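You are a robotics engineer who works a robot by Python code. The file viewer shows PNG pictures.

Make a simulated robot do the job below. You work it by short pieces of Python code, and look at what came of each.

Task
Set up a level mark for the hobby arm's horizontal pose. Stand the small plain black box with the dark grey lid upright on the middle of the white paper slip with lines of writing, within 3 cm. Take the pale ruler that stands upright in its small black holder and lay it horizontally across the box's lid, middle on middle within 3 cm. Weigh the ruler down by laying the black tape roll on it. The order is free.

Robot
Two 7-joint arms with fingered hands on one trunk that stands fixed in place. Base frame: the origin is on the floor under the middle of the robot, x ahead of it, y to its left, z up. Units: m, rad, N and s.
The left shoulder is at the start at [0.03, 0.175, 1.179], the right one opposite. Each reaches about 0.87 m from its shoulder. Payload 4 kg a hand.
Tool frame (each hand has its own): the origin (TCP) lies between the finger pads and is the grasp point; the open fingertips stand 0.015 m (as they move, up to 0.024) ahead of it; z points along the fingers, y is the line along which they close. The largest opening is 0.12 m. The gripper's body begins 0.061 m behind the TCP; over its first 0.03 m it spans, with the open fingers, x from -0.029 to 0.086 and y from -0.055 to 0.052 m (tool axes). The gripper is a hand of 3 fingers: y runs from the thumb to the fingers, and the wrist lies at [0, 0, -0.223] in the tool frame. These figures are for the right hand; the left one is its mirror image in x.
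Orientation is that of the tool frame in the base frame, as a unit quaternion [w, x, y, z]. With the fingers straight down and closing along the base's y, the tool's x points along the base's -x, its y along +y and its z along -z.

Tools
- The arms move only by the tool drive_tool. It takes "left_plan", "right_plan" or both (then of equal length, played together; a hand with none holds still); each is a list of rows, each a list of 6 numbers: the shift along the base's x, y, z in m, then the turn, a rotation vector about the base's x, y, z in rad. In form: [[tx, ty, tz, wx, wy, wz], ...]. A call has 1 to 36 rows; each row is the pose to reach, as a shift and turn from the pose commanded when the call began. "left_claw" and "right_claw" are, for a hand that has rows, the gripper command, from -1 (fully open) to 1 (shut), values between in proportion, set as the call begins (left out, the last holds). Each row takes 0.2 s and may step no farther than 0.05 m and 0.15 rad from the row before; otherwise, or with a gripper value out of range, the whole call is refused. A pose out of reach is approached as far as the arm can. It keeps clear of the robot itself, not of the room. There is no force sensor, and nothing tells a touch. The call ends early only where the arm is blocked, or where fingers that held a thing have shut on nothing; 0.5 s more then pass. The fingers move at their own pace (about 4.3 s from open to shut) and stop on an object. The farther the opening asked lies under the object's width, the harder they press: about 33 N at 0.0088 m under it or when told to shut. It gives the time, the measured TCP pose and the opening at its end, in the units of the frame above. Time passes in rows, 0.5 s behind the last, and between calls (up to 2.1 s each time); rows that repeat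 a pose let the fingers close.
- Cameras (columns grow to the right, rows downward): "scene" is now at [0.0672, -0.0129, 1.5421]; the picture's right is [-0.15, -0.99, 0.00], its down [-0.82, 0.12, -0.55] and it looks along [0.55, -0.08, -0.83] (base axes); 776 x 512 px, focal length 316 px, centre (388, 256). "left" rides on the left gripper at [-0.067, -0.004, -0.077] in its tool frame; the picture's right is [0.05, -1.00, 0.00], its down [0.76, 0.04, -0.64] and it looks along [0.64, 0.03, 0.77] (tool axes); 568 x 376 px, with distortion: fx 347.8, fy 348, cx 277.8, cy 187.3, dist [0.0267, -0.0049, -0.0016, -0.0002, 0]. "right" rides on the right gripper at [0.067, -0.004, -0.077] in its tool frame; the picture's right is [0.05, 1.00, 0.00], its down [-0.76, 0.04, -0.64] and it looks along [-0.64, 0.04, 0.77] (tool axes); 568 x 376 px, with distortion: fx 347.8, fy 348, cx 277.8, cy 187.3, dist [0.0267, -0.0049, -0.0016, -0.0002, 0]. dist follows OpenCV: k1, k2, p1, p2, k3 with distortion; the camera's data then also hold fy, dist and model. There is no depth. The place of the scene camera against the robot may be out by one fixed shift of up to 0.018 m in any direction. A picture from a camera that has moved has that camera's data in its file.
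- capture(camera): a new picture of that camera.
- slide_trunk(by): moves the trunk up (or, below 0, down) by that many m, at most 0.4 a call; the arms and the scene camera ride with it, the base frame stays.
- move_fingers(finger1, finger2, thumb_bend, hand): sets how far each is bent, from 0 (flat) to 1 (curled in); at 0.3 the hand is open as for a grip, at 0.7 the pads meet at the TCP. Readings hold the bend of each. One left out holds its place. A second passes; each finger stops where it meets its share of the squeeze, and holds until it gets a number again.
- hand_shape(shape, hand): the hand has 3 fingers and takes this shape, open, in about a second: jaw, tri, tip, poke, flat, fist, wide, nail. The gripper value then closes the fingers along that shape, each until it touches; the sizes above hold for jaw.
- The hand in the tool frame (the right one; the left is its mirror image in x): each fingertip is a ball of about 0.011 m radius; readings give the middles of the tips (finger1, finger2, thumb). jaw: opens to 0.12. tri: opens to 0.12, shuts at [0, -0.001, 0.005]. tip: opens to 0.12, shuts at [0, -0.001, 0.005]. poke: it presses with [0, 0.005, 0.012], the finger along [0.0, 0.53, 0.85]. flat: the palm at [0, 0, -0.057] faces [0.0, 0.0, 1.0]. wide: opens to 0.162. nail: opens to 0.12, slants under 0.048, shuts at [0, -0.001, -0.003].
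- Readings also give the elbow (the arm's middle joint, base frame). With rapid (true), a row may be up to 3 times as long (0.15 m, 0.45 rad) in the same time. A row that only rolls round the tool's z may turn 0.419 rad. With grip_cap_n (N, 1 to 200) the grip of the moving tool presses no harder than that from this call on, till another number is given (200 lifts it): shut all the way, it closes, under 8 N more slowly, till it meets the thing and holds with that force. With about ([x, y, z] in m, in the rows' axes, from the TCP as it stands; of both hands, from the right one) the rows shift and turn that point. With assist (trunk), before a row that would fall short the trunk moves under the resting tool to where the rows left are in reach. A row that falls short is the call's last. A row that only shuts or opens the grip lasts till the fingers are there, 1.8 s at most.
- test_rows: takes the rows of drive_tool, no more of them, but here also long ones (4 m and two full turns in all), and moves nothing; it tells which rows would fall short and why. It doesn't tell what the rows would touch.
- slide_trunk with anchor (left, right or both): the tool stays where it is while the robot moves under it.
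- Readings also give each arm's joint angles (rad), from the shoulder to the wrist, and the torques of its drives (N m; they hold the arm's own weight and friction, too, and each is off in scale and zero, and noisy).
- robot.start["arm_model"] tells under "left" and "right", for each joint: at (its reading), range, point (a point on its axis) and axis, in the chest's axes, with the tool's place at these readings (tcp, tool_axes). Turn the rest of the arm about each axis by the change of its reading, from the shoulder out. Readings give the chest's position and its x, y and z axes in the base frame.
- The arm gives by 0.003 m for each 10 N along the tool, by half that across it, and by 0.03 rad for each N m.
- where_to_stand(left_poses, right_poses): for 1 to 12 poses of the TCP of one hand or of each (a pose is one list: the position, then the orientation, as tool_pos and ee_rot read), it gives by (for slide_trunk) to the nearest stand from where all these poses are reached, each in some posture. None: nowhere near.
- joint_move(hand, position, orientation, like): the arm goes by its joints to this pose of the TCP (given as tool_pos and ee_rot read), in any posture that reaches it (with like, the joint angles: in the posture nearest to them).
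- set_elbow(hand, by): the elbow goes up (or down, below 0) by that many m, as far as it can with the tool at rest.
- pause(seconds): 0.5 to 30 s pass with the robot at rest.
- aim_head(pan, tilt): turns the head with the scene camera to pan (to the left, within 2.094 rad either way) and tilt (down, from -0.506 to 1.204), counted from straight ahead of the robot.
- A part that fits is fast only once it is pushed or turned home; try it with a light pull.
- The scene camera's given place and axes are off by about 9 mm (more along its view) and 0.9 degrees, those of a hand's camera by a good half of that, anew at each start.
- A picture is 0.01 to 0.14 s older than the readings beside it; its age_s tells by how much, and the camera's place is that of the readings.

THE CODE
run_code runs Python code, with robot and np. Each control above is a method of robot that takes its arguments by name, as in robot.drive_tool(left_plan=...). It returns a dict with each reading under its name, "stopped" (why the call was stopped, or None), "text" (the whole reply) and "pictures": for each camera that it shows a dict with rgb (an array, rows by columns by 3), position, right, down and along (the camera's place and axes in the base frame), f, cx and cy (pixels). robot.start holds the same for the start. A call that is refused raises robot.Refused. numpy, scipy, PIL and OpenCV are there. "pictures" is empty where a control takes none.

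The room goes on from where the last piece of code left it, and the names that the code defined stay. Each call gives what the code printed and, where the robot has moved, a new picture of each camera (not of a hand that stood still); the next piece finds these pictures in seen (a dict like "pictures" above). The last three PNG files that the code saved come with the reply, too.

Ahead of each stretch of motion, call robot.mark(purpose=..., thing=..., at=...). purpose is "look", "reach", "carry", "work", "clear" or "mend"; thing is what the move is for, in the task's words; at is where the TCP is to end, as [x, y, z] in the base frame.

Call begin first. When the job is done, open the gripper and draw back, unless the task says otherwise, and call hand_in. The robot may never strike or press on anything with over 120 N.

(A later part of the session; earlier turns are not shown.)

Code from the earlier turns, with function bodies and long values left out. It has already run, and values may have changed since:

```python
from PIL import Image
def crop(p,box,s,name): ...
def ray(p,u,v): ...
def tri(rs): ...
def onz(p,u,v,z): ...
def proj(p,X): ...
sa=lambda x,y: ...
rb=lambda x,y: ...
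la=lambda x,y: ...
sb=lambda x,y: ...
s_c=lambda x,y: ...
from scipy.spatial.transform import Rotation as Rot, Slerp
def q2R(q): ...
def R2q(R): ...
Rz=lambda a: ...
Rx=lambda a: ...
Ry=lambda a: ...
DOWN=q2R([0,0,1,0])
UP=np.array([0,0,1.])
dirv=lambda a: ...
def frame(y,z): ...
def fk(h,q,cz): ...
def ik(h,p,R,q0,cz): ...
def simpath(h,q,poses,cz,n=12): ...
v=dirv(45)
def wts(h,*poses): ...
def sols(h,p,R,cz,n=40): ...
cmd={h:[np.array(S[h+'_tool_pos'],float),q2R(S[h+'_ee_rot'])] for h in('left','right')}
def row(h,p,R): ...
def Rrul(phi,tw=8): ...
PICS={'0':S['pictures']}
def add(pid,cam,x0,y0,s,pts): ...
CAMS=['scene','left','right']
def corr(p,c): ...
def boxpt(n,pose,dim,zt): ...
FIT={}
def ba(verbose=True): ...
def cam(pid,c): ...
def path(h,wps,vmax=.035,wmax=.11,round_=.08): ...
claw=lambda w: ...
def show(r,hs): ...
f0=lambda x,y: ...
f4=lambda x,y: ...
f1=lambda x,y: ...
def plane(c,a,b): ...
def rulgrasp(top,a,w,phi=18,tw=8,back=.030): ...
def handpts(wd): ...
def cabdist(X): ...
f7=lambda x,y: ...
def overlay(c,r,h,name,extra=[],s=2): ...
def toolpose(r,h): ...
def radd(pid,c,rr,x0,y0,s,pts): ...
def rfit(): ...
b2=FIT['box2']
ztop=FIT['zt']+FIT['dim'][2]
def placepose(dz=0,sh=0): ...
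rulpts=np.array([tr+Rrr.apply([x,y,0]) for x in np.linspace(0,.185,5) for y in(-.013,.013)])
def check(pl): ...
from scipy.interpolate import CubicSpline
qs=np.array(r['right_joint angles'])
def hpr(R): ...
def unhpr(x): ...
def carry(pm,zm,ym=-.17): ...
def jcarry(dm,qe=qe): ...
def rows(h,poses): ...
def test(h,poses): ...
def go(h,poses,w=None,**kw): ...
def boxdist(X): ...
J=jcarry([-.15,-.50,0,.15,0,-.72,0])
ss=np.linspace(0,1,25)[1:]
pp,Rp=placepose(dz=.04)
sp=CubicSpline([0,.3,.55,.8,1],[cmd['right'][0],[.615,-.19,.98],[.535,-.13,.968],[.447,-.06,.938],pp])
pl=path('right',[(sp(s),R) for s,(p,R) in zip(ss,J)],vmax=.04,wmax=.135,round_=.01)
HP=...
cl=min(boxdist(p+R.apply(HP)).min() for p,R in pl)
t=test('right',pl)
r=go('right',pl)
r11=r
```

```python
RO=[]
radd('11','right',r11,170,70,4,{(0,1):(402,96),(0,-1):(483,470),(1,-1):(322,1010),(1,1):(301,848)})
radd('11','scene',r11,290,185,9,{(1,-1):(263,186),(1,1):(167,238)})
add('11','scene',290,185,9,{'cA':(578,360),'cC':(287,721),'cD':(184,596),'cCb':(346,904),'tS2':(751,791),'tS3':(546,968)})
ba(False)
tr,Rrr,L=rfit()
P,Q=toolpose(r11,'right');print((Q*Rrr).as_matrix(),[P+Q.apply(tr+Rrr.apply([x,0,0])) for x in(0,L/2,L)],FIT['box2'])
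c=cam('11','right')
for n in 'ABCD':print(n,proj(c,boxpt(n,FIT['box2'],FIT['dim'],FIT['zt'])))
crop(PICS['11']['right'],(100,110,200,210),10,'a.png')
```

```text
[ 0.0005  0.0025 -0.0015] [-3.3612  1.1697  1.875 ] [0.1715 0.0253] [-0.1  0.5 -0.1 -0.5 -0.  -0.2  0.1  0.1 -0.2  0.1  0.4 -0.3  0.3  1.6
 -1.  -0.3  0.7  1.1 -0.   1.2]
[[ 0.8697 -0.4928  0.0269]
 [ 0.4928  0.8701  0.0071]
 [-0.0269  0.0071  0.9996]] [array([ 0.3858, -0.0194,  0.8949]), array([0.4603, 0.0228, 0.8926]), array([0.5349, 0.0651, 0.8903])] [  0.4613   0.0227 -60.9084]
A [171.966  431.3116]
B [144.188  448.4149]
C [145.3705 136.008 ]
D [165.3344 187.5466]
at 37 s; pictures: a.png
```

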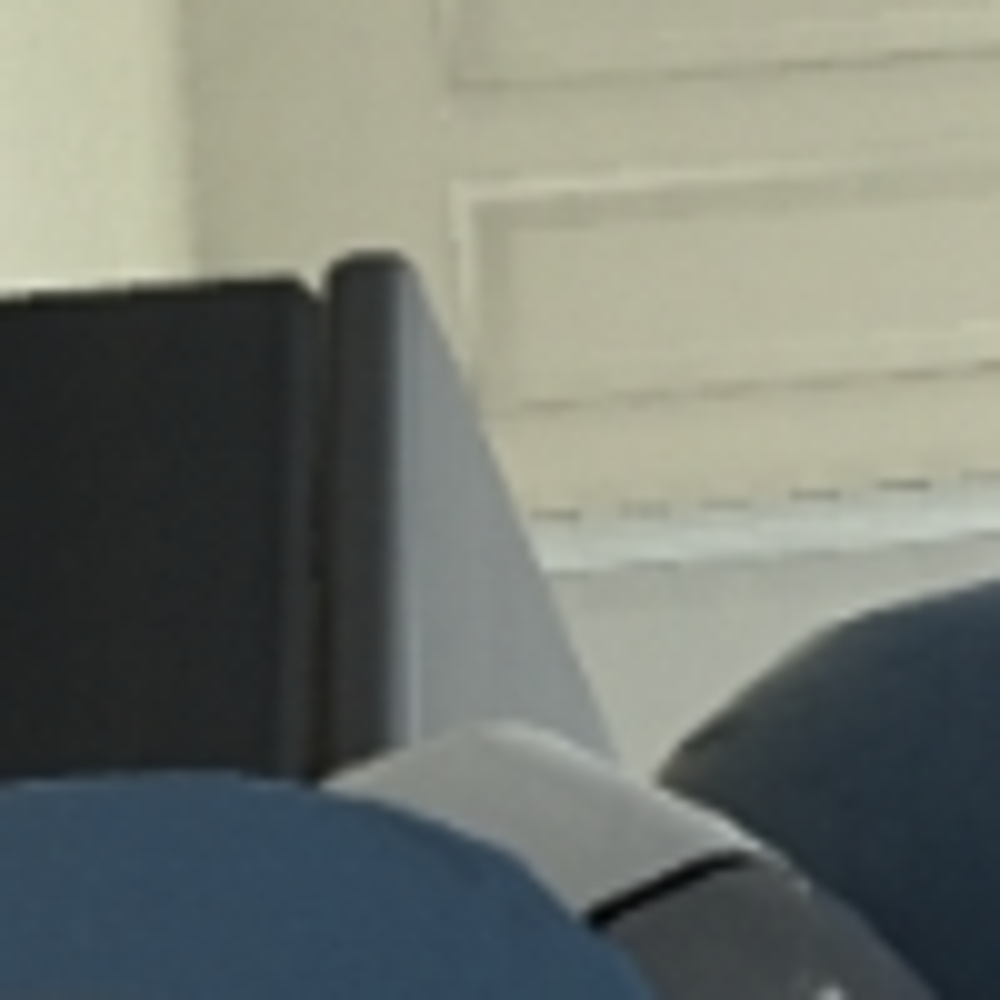

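```python
add('11','right',100,110,10,{'cC':(408,246)})
ba()
tr,Rrr,L=rfit()
b2=FIT['box2'];ztop=FIT['zt']+FIT['dim'][2]
print((Q*Rrr).as_matrix(),[P+Q.apply(tr+Rrr.apply([x,0,0])) for x in(0,L/2,L)],ztop)
pq,Rq=placepose(dz=.0006,sh=-.002);print(pq,Rq.as_matrix())
X=pq+Rq.apply(HP)
for h_,x,d in zip(HP,X,boxdist(X)):print(h_,round(d,3),'z',round(x[2],3),'v',round(x@v,3))
```

```text
scene [ 0.0101  0.0031 -0.0054] [-0.2211  0.1419  0.34  ]
left [0.0048 0.0012 0.0062] [-0.3012 -0.0687  0.1676]
right [ 0.0023 -0.0024  0.0041] [-0.3926 -0.1505 -0.0565]
zt,box,dim,box2 [  0.7621   0.596   -0.203  -48.1934   0.1106   0.0449   0.0887   0.4611
   0.0226 -60.8265] 
sd [0.0016 0.0012 0.0008 0.2629 0.0005 0.0004 0.0007 0.001  0.0013 0.4075]
glue [ 0.5228 -0.1305  0.7748] [0.001  0.0009 0.0017]
hf [ 0.7774 -0.2956  0.7636] [0.0022 0.001  0.0023]
hf2 [ 0.7407 -0.3318  0.7645] [0.0022 0.0021 0.0037]
ht [ 0.7808 -0.3075  0.8041] [0.0022 0.001  0.0021]
ht2 [ 0.7495 -0.3311  0.8091] [0.0024 0.0023 0.0035]
ht3 [ 0.8124 -0.339   0.8005] [0.0042 0.0032 0.0046]
plug [ 0.8052 -0.1403  0.7738] [0.0032 0.0012 0.0029]
r1 [ 0.7418 -0.3274  0.9358] [0.002  0.0011 0.0014]
r2 [ 0.7251 -0.3105  0.9275] [0.002  0.0011 0.0015]
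roll [0.7054 0.0694 0.7809] [0.0014 0.0011 0.0022]
scr [ 0.5636 -0.1246  0.7822] [0.0018 0.0014 0.0026]
speck [ 0.8318 -0.0167  0.7637] [0.0033 0.0015 0.0029]
tC [0.3128 0.0431 0.7618] [0.0011 0.0014 0.0017]
tS1 [0.5295 0.0289 0.762 ] [0.0011 0.0012 0.0016]
tS2 [ 0.4324 -0.0433  0.7621] [0.0009 0.0011 0.0017]
tS3 [0.39   0.0126 0.7622] [0.001  0.0012 0.0017]
tS4 [0.4872 0.0844 0.7621] [0.0013 0.0013 0.0017]
rms 0.3151474866724231
  bad ('0', 'scene', 'bCb') [-0.251  1.308]
  bad ('0', 'right', 'bC') [0.0631 1.2404]
[-0.0002  0.003  -0.0015] [-3.475   1.2136  1.9445] [0.1698 0.0252] [-0.2  0.3 -0.2 -0.4 -0.2 -0.4 -0.1 -0.2  0.1 -0.4  0.8 -0.8 -0.1  2.
 -1.  -0.3  0.7  1.1 -0.2  1. ]
[[ 0.8691 -0.4939  0.0266]
 [ 0.4938  0.8695  0.0092]
 [-0.0277  0.0052  0.9996]] [array([ 0.3865, -0.0194,  0.8954]), array([0.4603, 0.0225, 0.893 ]), array([0.5341, 0.0644, 0.8907])] 0.850844879073265
[ 0.4096 -0.0099  0.8487] [[-0.9878  0.0345 -0.1521]
 [-0.1559 -0.2019  0.9669]
 [ 0.0027  0.9788  0.2048]]
[-0.032  0.     0.015] 0.003 z 0.852 v 0.317
[-0.032  0.    -0.05 ] 0.026 z 0.838 v 0.28
[-0.032  0.055  0.015] 0.055 z 0.906 v 0.311
[-0.032  0.055 -0.05 ] 0.053 z 0.892 v 0.273
[0.032 0.    0.015] 0.063 z 0.852 v 0.265
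[ 0.032  0.    -0.05 ] 0.085 z 0.839 v 0.228
[0.032 0.055 0.015] 0.087 z 0.906 v 0.259
[ 0.032  0.055 -0.05 ] 0.098 z 0.892 v 0.221
[-0.018  0.     0.012] 0.017 z 0.851 v 0.304
[-0.018  0.    -0.04 ] 0.035 z 0.84 v 0.274
[-0.018 -0.055  0.012] 0.014 z 0.797 v 0.311
[-0.018 -0.055 -0.04 ] 0.031 z 0.787 v 0.281
[0.018 0.    0.012] 0.051 z 0.851 v 0.275
[ 0.018  0.    -0.04 ] 0.069 z 0.841 v 0.245
[ 0.018 -0.055  0.012] 0.047 z 0.797 v 0.281
[ 0.018 -0.055 -0.04 ] 0.065 z 0.787 v 0.252
[-0.034 -0.055 -0.057] 0.022 z 0.783 v 0.284
[-0.034 -0.055 -0.08 ] 0.038 z 0.778 v 0.271
[-0.034 -0.055 -0.11 ] 0.064 z 0.772 v 0.253
[-0.034  0.    -0.057] 0.029 z 0.837 v 0.277
[-0.034  0.    -0.08 ] 0.047 z 0.832 v 0.264
[-0.034  0.    -0.11 ] 0.075 z 0.826 v 0.247
[-0.034  0.055 -0.057] 0.055 z 0.891 v 0.271
[-0.034  0.055 -0.08 ] 0.068 z 0.886 v 0.258
[-0.034  0.055 -0.11 ] 0.091 z 0.88 v 0.24
[ 0.034 -0.055 -0.057] 0.086 z 0.783 v 0.229
[ 0.034 -0.055 -0.08 ] 0.094 z 0.779 v 0.216
[ 0.034 -0.055 -0.11 ] 0.107 z 0.772 v 0.198
[ 0.034  0.    -0.057] 0.09 z 0.837 v 0.222
[ 0.034  0.    -0.08 ] 0.098 z 0.832 v 0.209
[ 0.034  0.    -0.11 ] 0.114 z 0.826 v 0.192
[ 0.034  0.055 -0.057] 0.102 z 0.891 v 0.216
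[ 0.034  0.055 -0.08 ] 0.109 z 0.886 v 0.203
[ 0.034  0.055 -0.11 ] 0.125 z 0.88 v 0.185
at 37 s; pictures: none, as the robot has not moved
```

```python
Rq=Rq*Rx(1.0)
pq=pq+[-.0005,0,.0003]
r=go('right',path('right',[(pq,Rq)],vmax=.011))
PICS['12']={k:robot.capture(camera=k)['pictures'][k] for k in CAMS};r12=r
ex=[]
for n,m in('AB','BC','CD','DA'):ex+=list(np.linspace(boxpt(n,b2,FIT['dim'],FIT['zt']),boxpt(m,b2,FIT['dim'],FIT['zt']),20))
overlay(cam('12','right'),r,'right','c.png',ex)
crop(PICS['12']['right'],(170,70,390,376),4,'a.png')
crop(PICS['12']['scene'],(290,185,400,305),9,'b.png')
```

```text
t 38.7 stopped None chest [0.001, 0.0001, 1.0298]
right pos [0.4078, -0.011, 0.8512] err [-0.0013 -0.0011  0.0022] roterr [0.32 0.31 0.2 ] w 0.0
  tips [[0.0144, 0.0069, 0.0063], [-0.0146, 0.0079, 0.0065], [0.0007, -0.0111, 0.0031]] bend [0.66, 0.66, 0.7] 
  q [0.775, 1.316, 0.618, 1.728, 0.599, 1.14, -2.51] elbow [0.2803, -0.3999, 1.0095] 
  tau [-4.48, -13.16, 5.94, 0.19, 0.33, 0.71, -0.05]
at 39 s; pictures: scene, right, c.png, a.png, b.png
```

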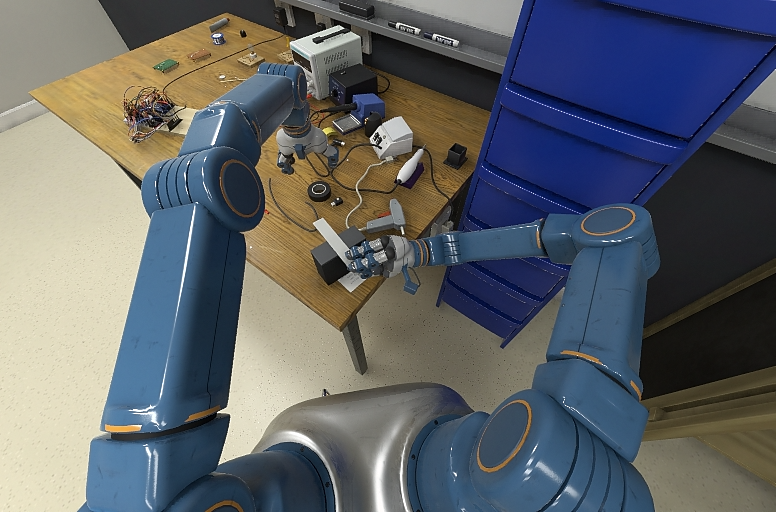

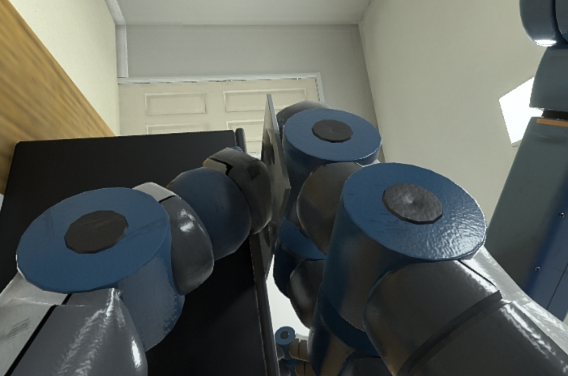

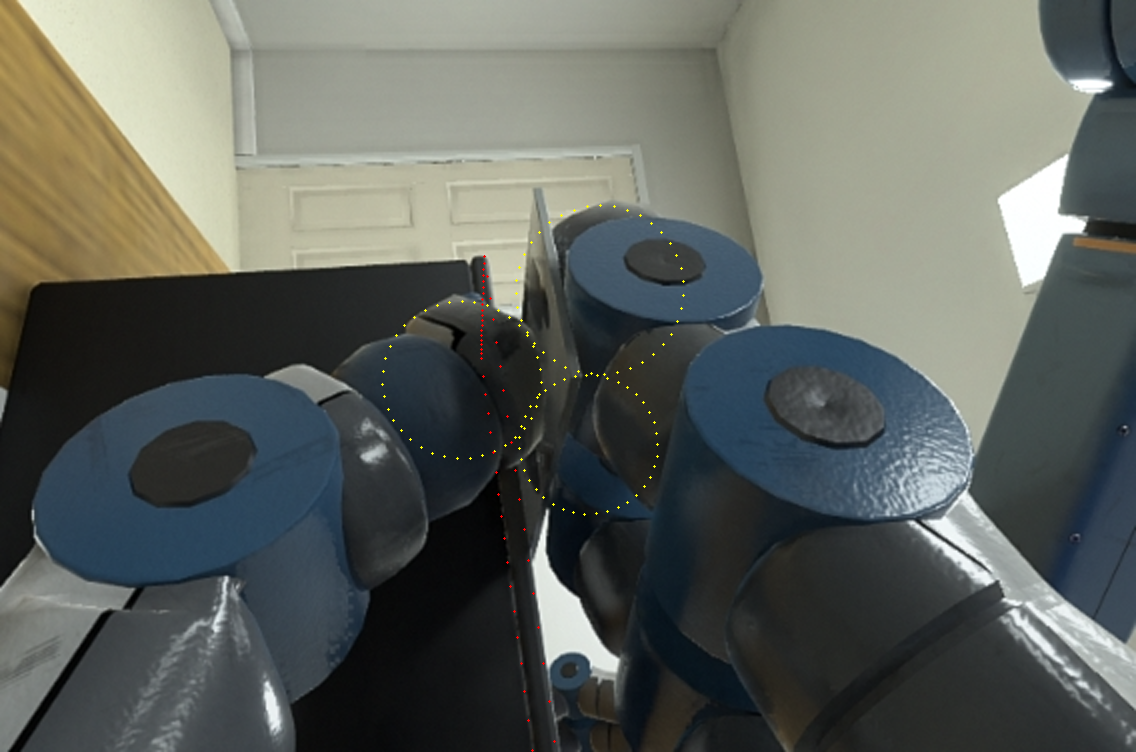

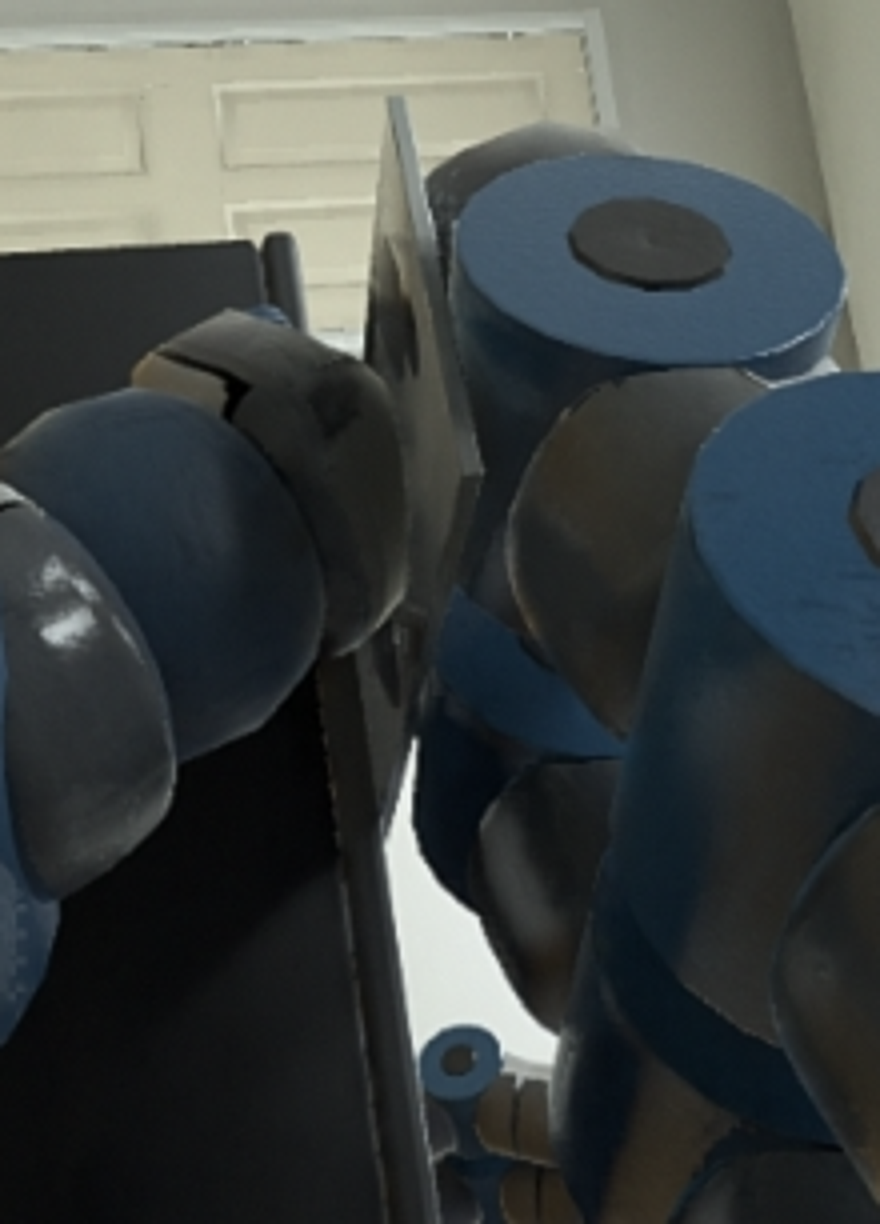

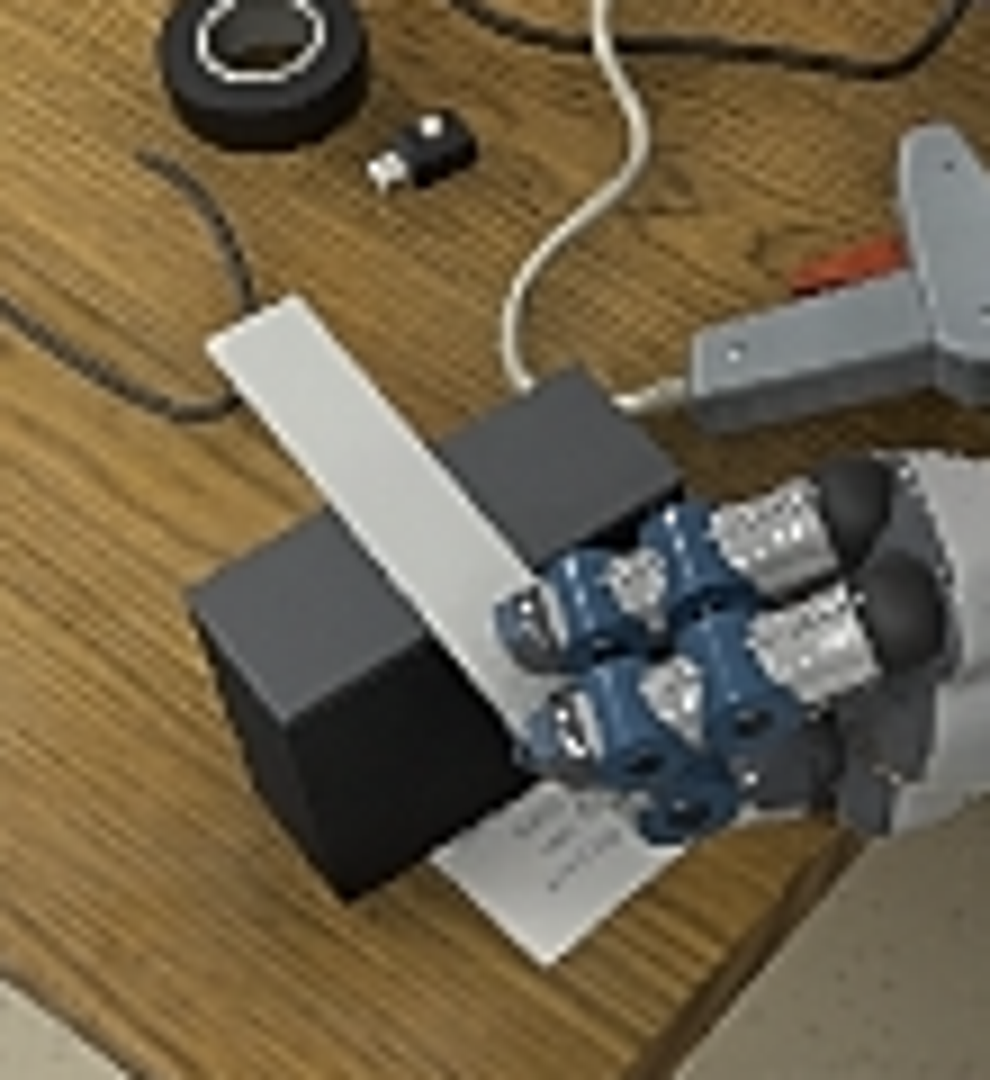

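```python
prest=np.array([.375,-.15,.875])
robot.mark(purpose="clear",thing="pale ruler",at=prest.tolist())
r=go('right',[(pq,Rq)],w=.022)
crop(r['pictures']['scene'],(290,185,400,305),9,'b.png')
```

```text
t 40.0 stopped None chest [0.001, 0.0002, 1.0298]
right pos [0.4081, -0.011, 0.8508] err [-0.001  -0.0011  0.0018] roterr [0.32 0.31 0.2 ] w 0.0231
  tips [[0.0148, 0.0205, 0.0057], [-0.0147, 0.0218, 0.0039], [0.0003, -0.0226, 0.0021]] bend [0.63, 0.63, 0.63] 
  q [0.775, 1.314, 0.618, 1.726, 0.599, 1.138, -2.51] elbow [0.2803, -0.3999, 1.0095] 
  tau [-5.03, -13.72, 6.85, 0.49, 0.62, 1.01, -0.06]
Traceback (most recent call last):
  File "code35", line 5, in <module>
    crop(r['pictures']['scene'],(290,185,400,305),9,'b.png')
         ~~~~~~~~~~~~~^^^^^^^^^
KeyError: 'scene'
at 40 s; pictures: scene, right
```

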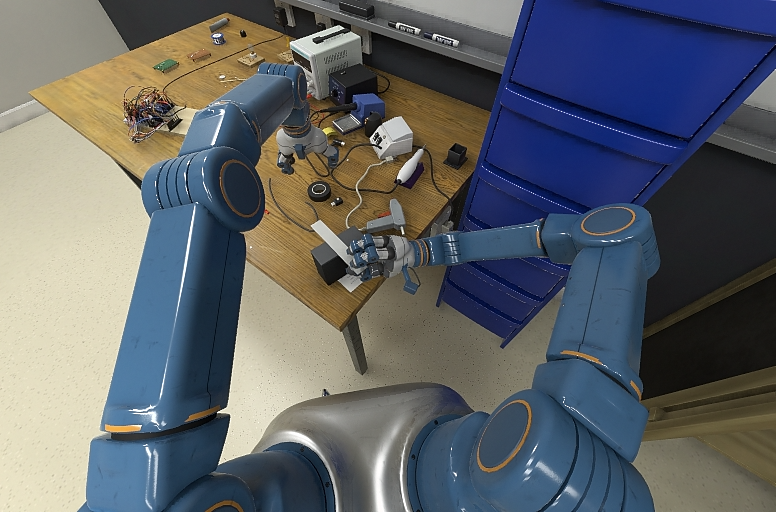

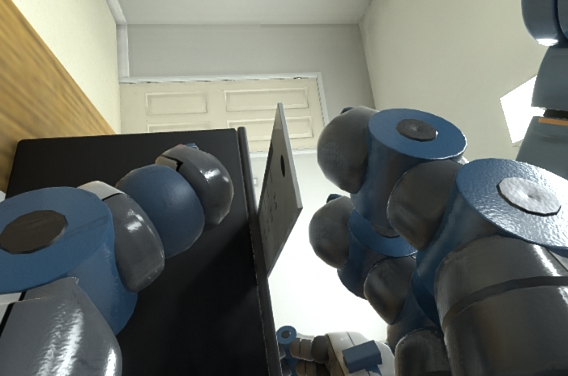

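```python
pl=path('right',[(pq+[-.008,-.055,.001],Rq),(prest,Rq)],vmax=.03)
t=test('right',pl);print(t,min(cabdist(p+R.apply(handpts(.1))).min() for p,R in pl));assert t.startswith('every')
r=go('right',pl,w=.10)
PICS['13']={k:robot.capture(camera=k)['pictures'][k] for k in CAMS};r13=r
crop(PICS['13']['scene'],(290,185,400,305),9,'b.png')
overlay(cam('13','left'),r,'left','c.png',[FIT['P']['roll']+dirv(t)*.031 for t in range(0,360,10)])
```

```text
every row is in reach
right fingertips at the last pose, as now bent (base frame): [[0.36, -0.151, 0.898], [0.39, -0.148, 0.899], [0.373, -0.143, 0.854]] 0.10506045775972794
t 42.0 stopped None chest [0.001, 0.0002, 1.0298]
right pos [0.3739, -0.1494, 0.8765] err [-0.0011  0.0006  0.0015] roterr [ 0.1  -0.09 -0.09] w 0.0995
  tips [[0.0144, 0.0602, 0.0052], [-0.0149, 0.06, 0.0046], [-0.0002, -0.0625, 0.0019]] bend [0.37, 0.37, 0.37] 
  q [1.014, 1.107, 0.585, 1.754, 0.496, 1.419, -2.461] elbow [0.2124, -0.4534, 1.0565] 
  tau [-4.57, -13.83, 5.94, -0.48, 0.71, 1.0, -0.06]
at 42 s; pictures: scene, right, b.png, c.png
```

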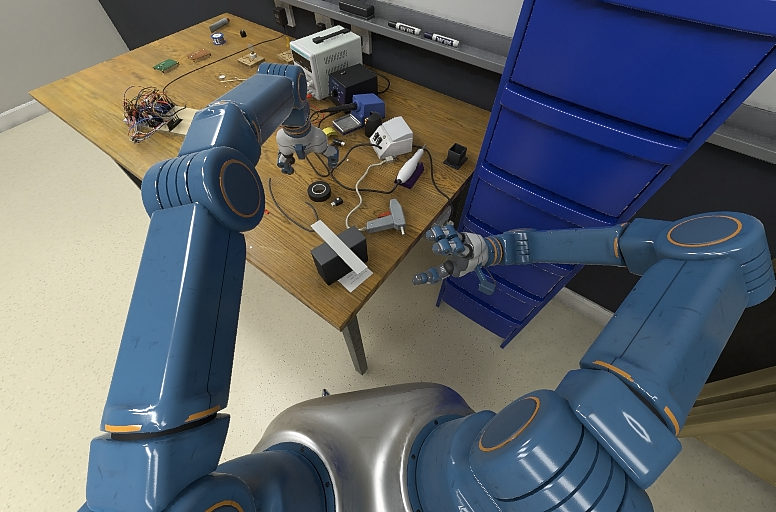

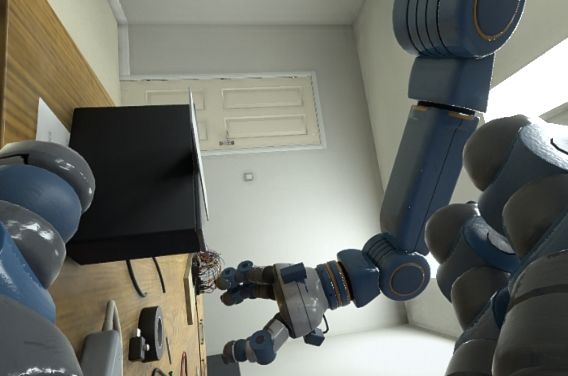

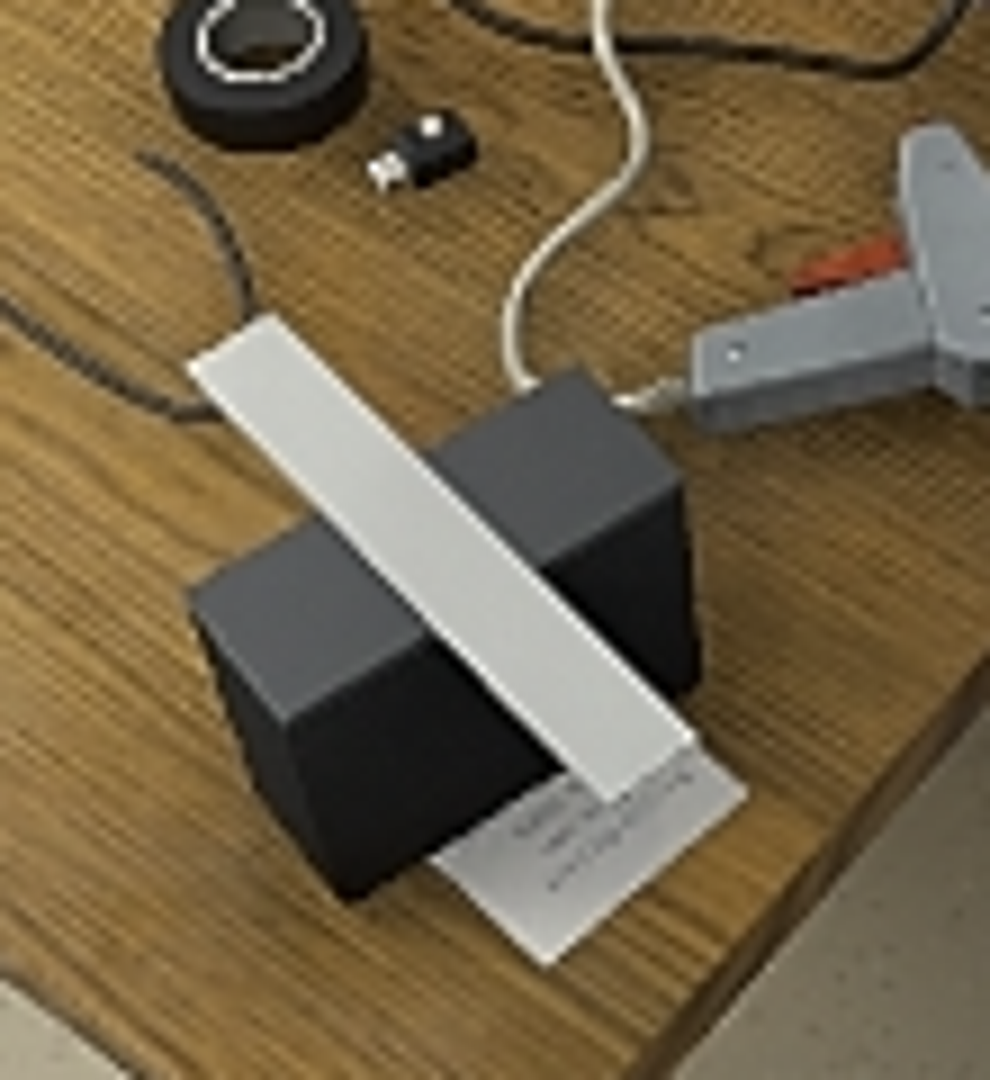

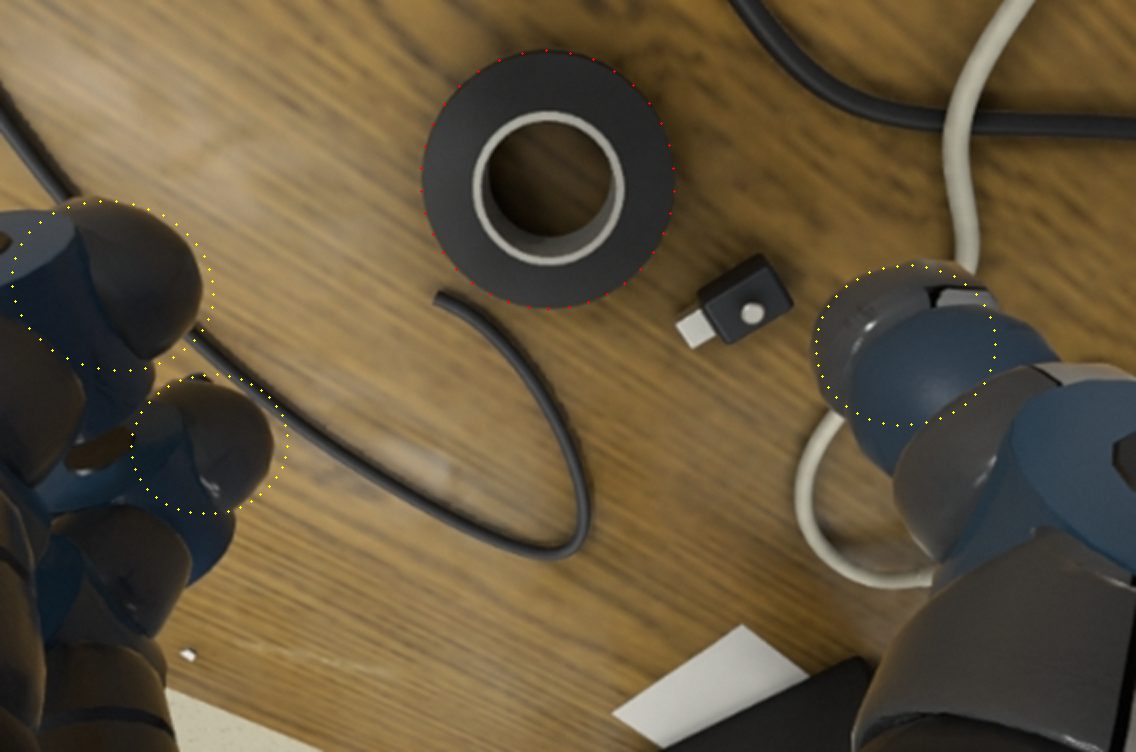

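```python
c=cam('13','scene');g=lambda x,y:(290+x/9-.5,185+y/9-.5)
RC=np.array([onz(c,*g(*q),ztop+.001) for q in[(272,310),(184,364),(608,806),(699,741)]]);print(RC,RC.mean(0),b2)
crop(PICS['13']['right'],(20,80,280,376),4,'a.png')
c=cam('13','right')
for n in('A','B','C','Ab','Bb','Cb'):print(n,(proj(c,boxpt(n,b2,FIT['dim'],FIT['zt']))+.5-[20,80])*4)
for n in('tS3','roll'):print(n,(proj(c,FIT['P'][n])+.5-[20,80])*4)
overlay(c,r,'left','b.png',[FIT['P']['roll']+dirv(t)*.031-UP*z for t in range(0,360,10) for z in(0,.019)],s=5)
Image.open('b.png').crop((500,1150,1600,1880)).save('b.png')
```

```text
[[ 0.5353  0.0589  0.8518]
 [ 0.5214  0.0808  0.8518]
 [ 0.3812 -0.0091  0.8518]
 [ 0.3948 -0.0309  0.8518]] [0.4582 0.0249 0.8518] [  0.4611   0.0226 -60.8265]
A [750.5372 680.771 ]
B [734.0962 592.5826]
C [703.2962  96.4625]
Ab [260.5854 736.4567]
Bb [155.1402 651.2752]
Cb [232.7264 112.268 ]
tS3 [101.5646  60.213 ]
roll [ 568.5924 1004.3857]
at 42 s; pictures: a.png, b.png
```

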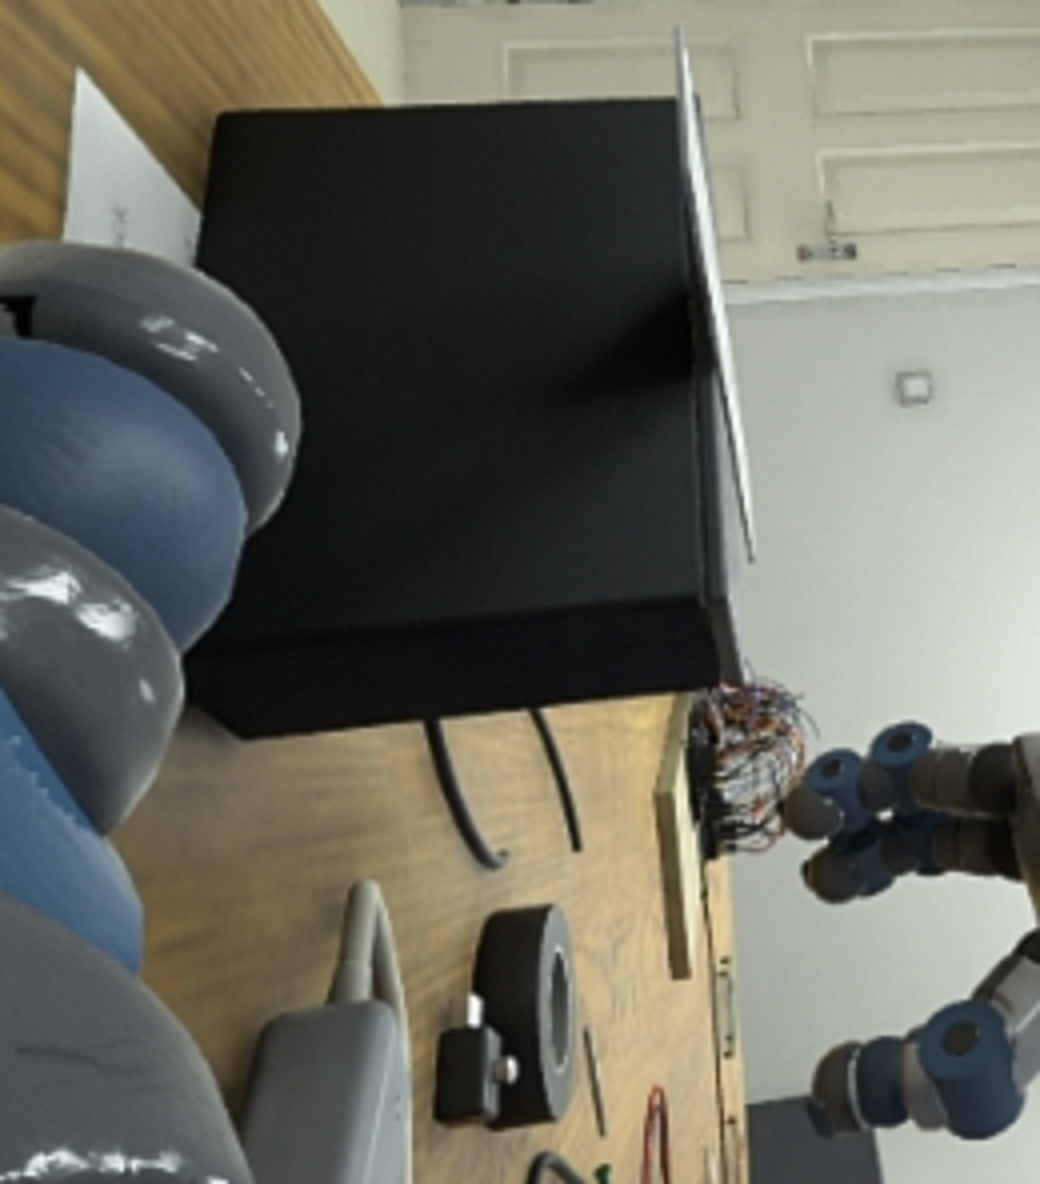

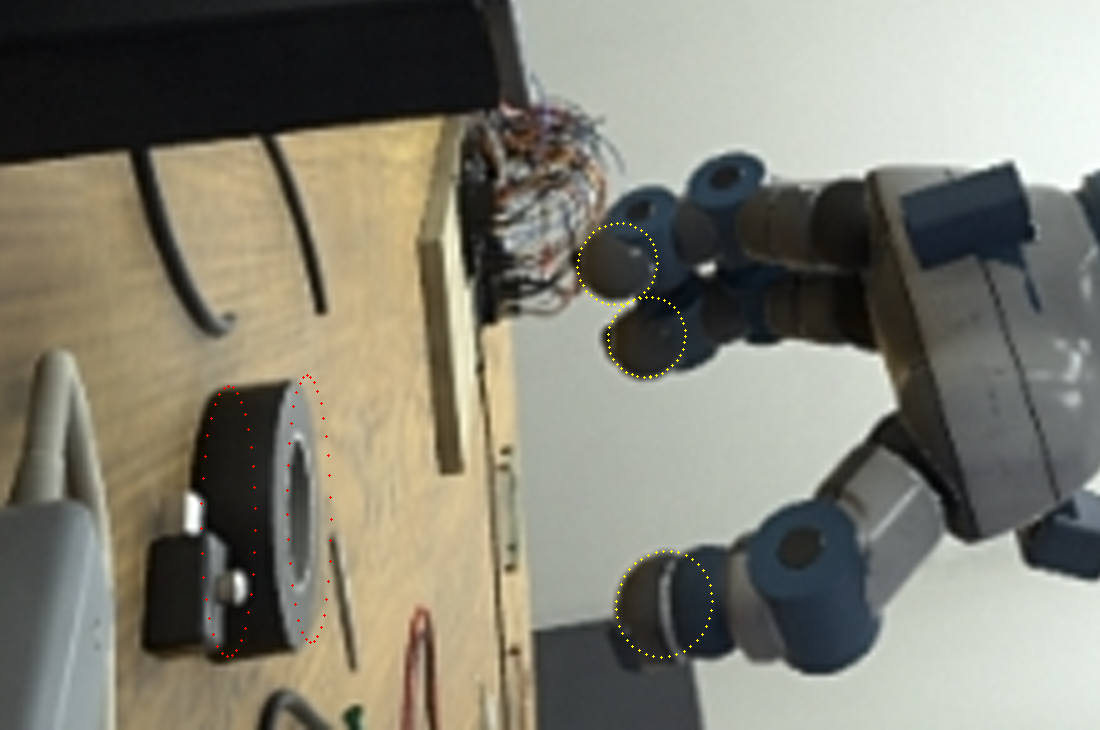

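```python
add('13','right',20,80,4,{'cA':(744,684),'cB':(727,596),'cAb':(241,742),'cCb':(215,113),'tS3':(78,67),'roll':(557,1011)})
add('12','right',170,70,4,{'cC':(294,231)})
add('12','right',0,0,2,{'cCb':(32,283)})
add('13','scene',290,185,9,{'cA':(578,360),'cB':(686,476),'cC':(287,721),'cD':(184,596),'cCb':(346,904),'tS2':(751,791),'tS3':(546,968)})
ba()
zt=FIT['zt'];b2=FIT['box2'];ztop=zt+FIT['dim'][2]
overlay(cam('13','right'),r,'left','b.png',[FIT['P']['roll']+dirv(t)*.031-UP*z for t in range(0,360,10) for z in(0,.018)],s=5)
Image.open('b.png').crop((500,1150,1600,1880)).save('b.png')
c=cam('13','left');print('cable end',onz(c,219,148,zt+.002),'usb',onz(c,381,126,zt+.005),onz(c,349,146,zt+.01))
print(r['left_tool_pos'],cmd['left'][0])
```

```text
scene [ 0.0112  0.0026 -0.004 ] [-0.2734  0.1365  0.2283]
left [0.0048 0.0003 0.007 ] [-0.1934  0.0751  0.2258]
right [ 0.0012 -0.0023  0.0057] [-0.3738 -0.0715 -0.0326]
zt,box,dim,box2 [  0.7605   0.5966  -0.2039 -48.2626   0.1104   0.0446   0.0898   0.4609
   0.0216 -60.7286] 
sd [0.0011 0.001  0.0006 0.2252 0.0004 0.0003 0.0004 0.0008 0.001  0.2498]
glue [ 0.5234 -0.1316  0.774 ] [0.0009 0.0007 0.0014]
hf [ 0.7785 -0.2962  0.7622] [0.0018 0.0008 0.0019]
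hf2 [ 0.7419 -0.3325  0.7629] [0.002  0.002  0.0035]
ht [ 0.782  -0.3081  0.8026] [0.0018 0.0008 0.0016]
ht2 [ 0.7508 -0.3318  0.8075] [0.0022 0.0022 0.0032]
ht3 [ 0.8135 -0.3396  0.7991] [0.0039 0.0031 0.0044]
plug [ 0.806  -0.1408  0.7725] [0.003  0.0011 0.0026]
r1 [ 0.7432 -0.3281  0.9344] [0.0015 0.0009 0.001 ]
r2 [ 0.7265 -0.3111  0.926 ] [0.0015 0.0009 0.0011]
roll [0.7058 0.0688 0.7788] [0.0011 0.0009 0.0012]
scr [ 0.5642 -0.1254  0.7813] [0.0017 0.0013 0.0024]
speck [ 0.8324 -0.0172  0.7624] [0.003  0.0014 0.0026]
tC [0.3136 0.0419 0.7602] [0.001  0.0011 0.0013]
tS1 [0.5299 0.0279 0.7604] [0.001  0.0009 0.0012]
tS2 [ 0.4331 -0.0445  0.7607] [0.0008 0.0009 0.0012]
tS3 [0.3908 0.0113 0.7605] [0.0008 0.001  0.0012]
tS4 [0.4876 0.0836 0.7606] [0.0011 0.0011 0.0012]
rms 0.32591908484762455
  bad ('0', 'scene', 'bCb') [-0.3283  1.3934]
  bad ('0', 'right', 'bC') [0.2029 1.4894]
cable end [0.6782 0.1067 0.7625] usb [0.6761 0.0145 0.7655] [0.6696 0.0334 0.7705]
[0.6997, 0.0721, 0.8686] [0.7   0.071 0.87 ]
at 42 s; pictures: b.png
```

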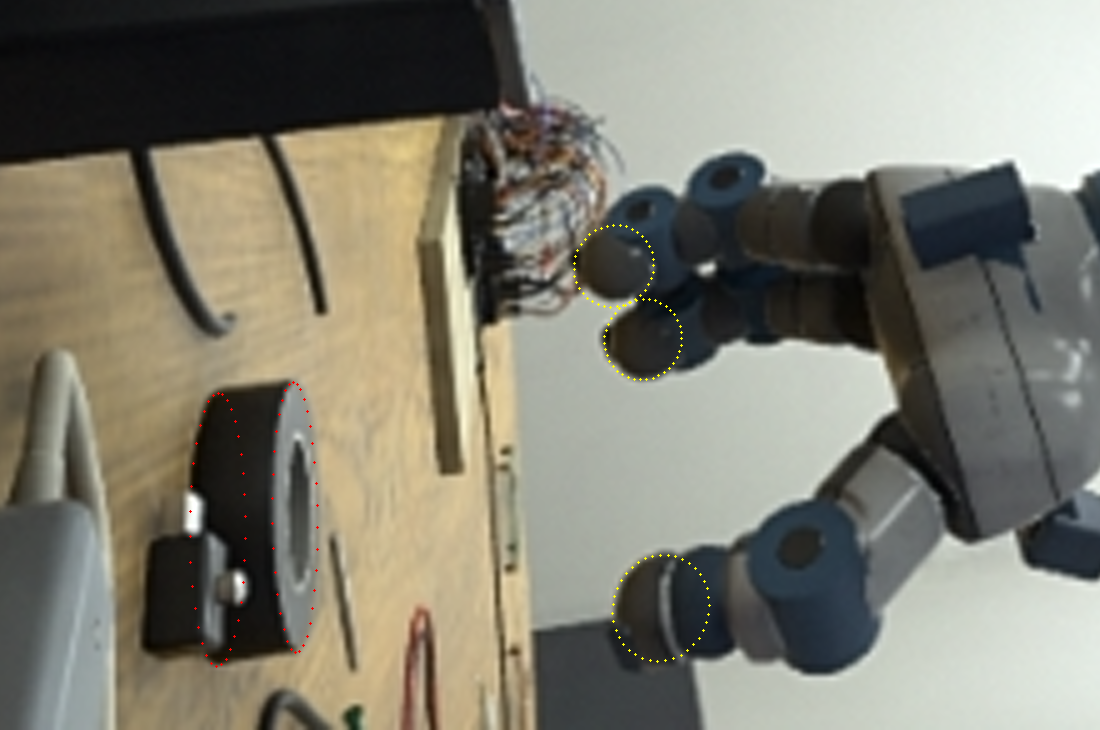

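```python
Rt2=Rz(-8)*Ry(-12.3)*Rx(1.8)*DOWN
tc=FIT['P']['roll'].copy()
tips=np.array([[-.015,.040,.005],[.015,.040,.005],[0,-.042,.003]])
pt=tc-Rt2.apply([0,.0007,.004]);pt[2]=zt+.0115-Rt2.apply(tips)[:,2].min()
print(pt,pt+Rt2.apply(tips))
ptc=pt+[0,-.0007,.0018]
pl=path('left',[(ptc,Rt2)],vmax=.02);t=test('left',pl);print(t);assert t.startswith('every')
robot.mark(purpose="reach",thing="black tape roll",at=pt.tolist())
r=go('left',pl)
PICS['14']={k:robot.capture(camera=k)['pictures'][k] for k in CAMS};r14=r
crop(PICS['14']['right'],(110,270,230,376),9,'a.png')
```

```text
[0.7048 0.0681 0.7789] [[0.7257 0.1057 0.7784]
 [0.6967 0.1097 0.772 ]
 [0.6999 0.0265 0.7747]]
every row is in reach
left fingertips at the last pose, as now bent (base frame): [[0.727, 0.116, 0.78], [0.698, 0.12, 0.773], [0.698, 0.015, 0.775]]
t 43.7 stopped None chest [0.0009, 0.0002, 1.0298]
left pos [0.7042, 0.068, 0.7796] err [-0.0006  0.0006 -0.0011] roterr [-0.24 -0.1  -0.06] w 0.0813
  tips [[-0.0146, 0.0515, 0.0049], [0.0148, 0.0503, 0.0049], [-0.0002, -0.0529, 0.0033]] bend [0.43, 0.43, 0.43] 
  q [-0.169, 1.41, -0.101, 0.553, -0.318, 1.03, 1.7] elbow [0.362, 0.1325, 1.0629] 
  tau [-4.74, -20.55, 0.22, -4.63, -0.08, -0.45, -0.04]
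at 44 s; pictures: scene, left, a.png
```

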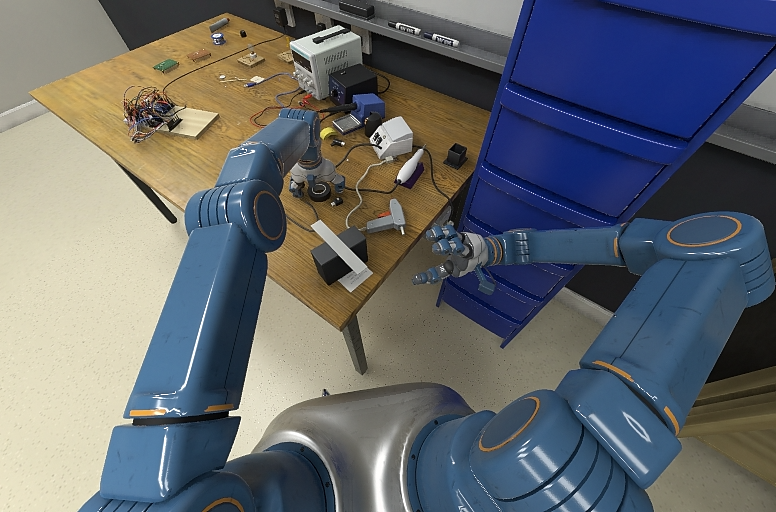

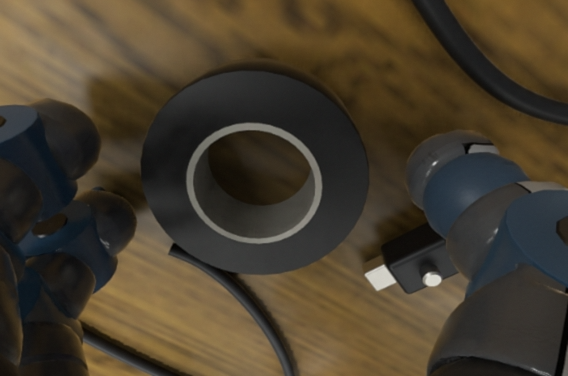

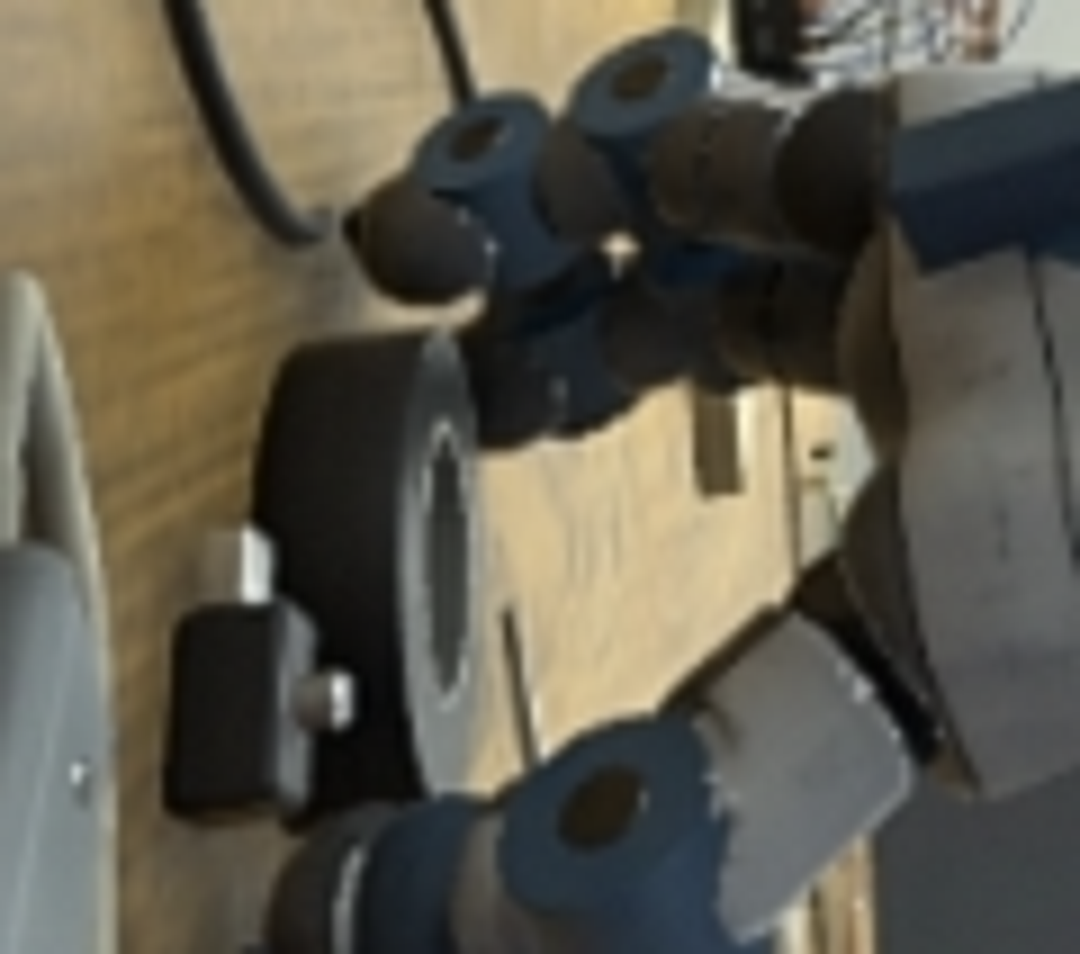

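```python
ptc2=ptc+[0,0,-.0012]
r=go('left',[(ptc2,Rt2)]*3,w=0,grip_cap_n=10)
PICS['15']={k:robot.capture(camera=k)['pictures'][k] for k in CAMS};r15=r
crop(PICS['15']['right'],(110,270,230,376),9,'a.png')
```

```text
t 44.7 stopped None chest [0.0009, 0.0002, 1.0298]
left pos [0.704, 0.0679, 0.7793] err [-0.0008  0.0005 -0.0002] roterr [ 0.1  -0.12 -0.03] w 0.0633
  tips [[-0.014, 0.0428, 0.0057], [0.0145, 0.0443, 0.0055], [-0.0007, -0.0423, 0.0033]] bend [0.48, 0.47, 0.5] 
  q [-0.171, 1.414, -0.105, 0.55, -0.321, 1.031, 1.703] elbow [0.3578, 0.129, 1.058] 
  tau [-4.96, -19.6, 0.54, -3.91, 0.04, -0.42, 0.08]
at 45 s; pictures: scene, left, a.png
```

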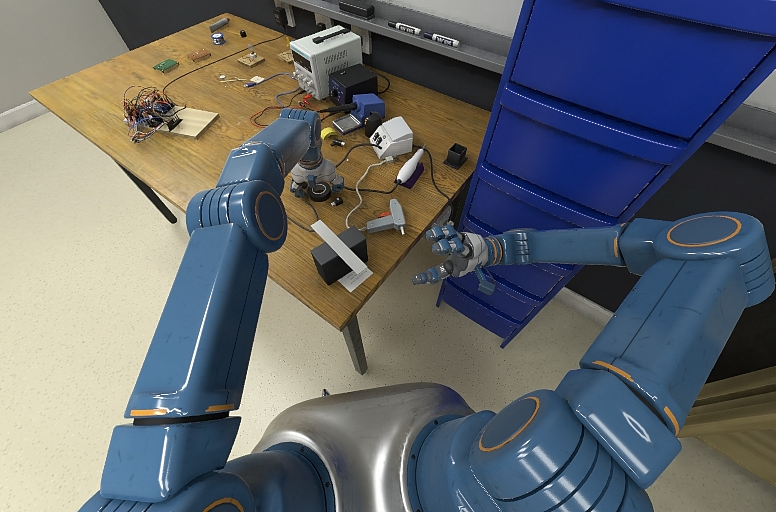

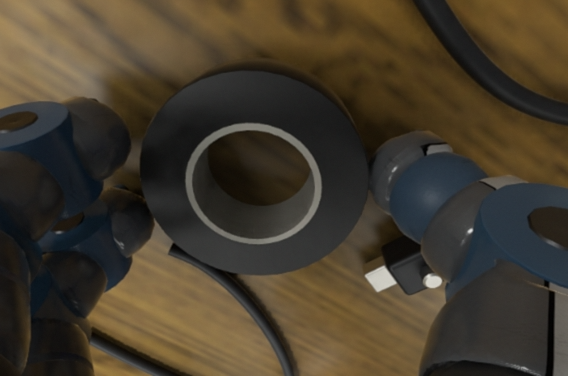

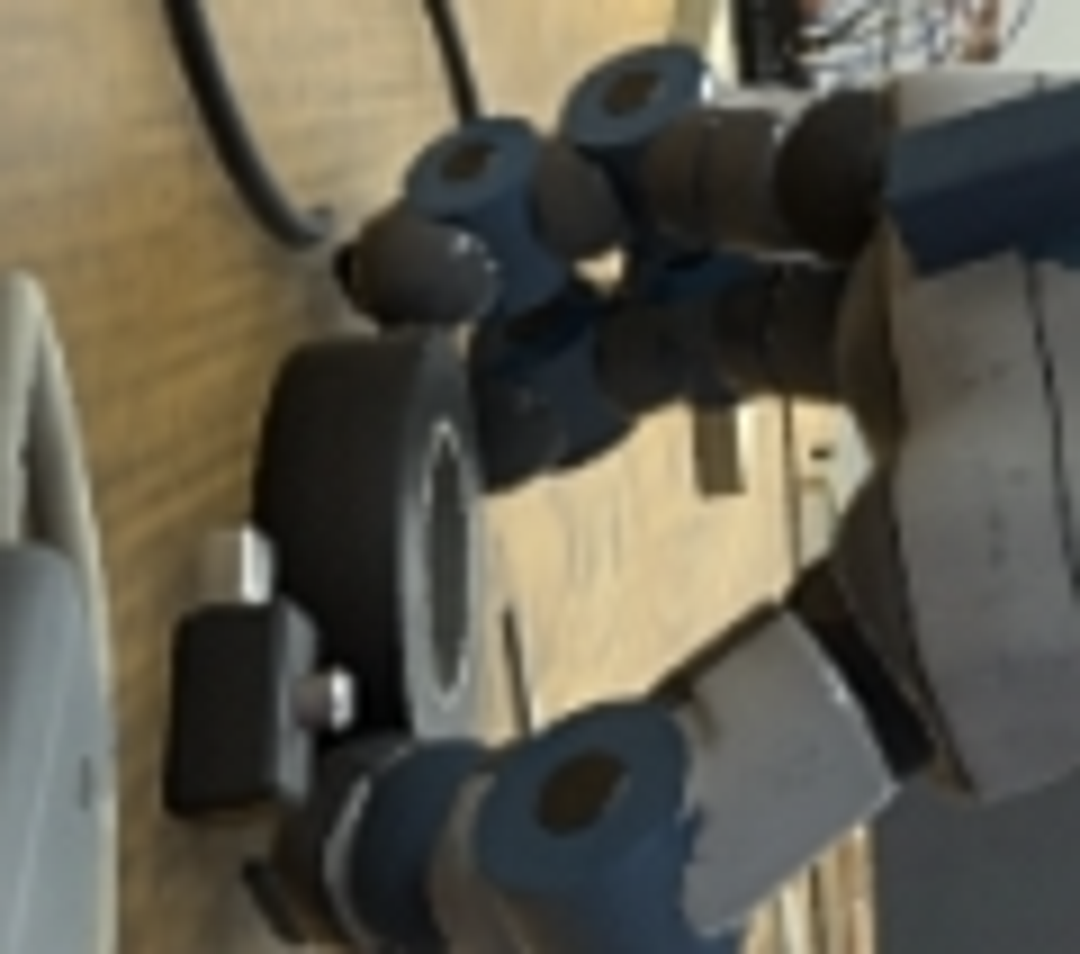

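```python
r=robot.capture(camera='left');print(r['text'])
```

```text
taken
at 45 s; pictures: none, as the robot has not moved
```

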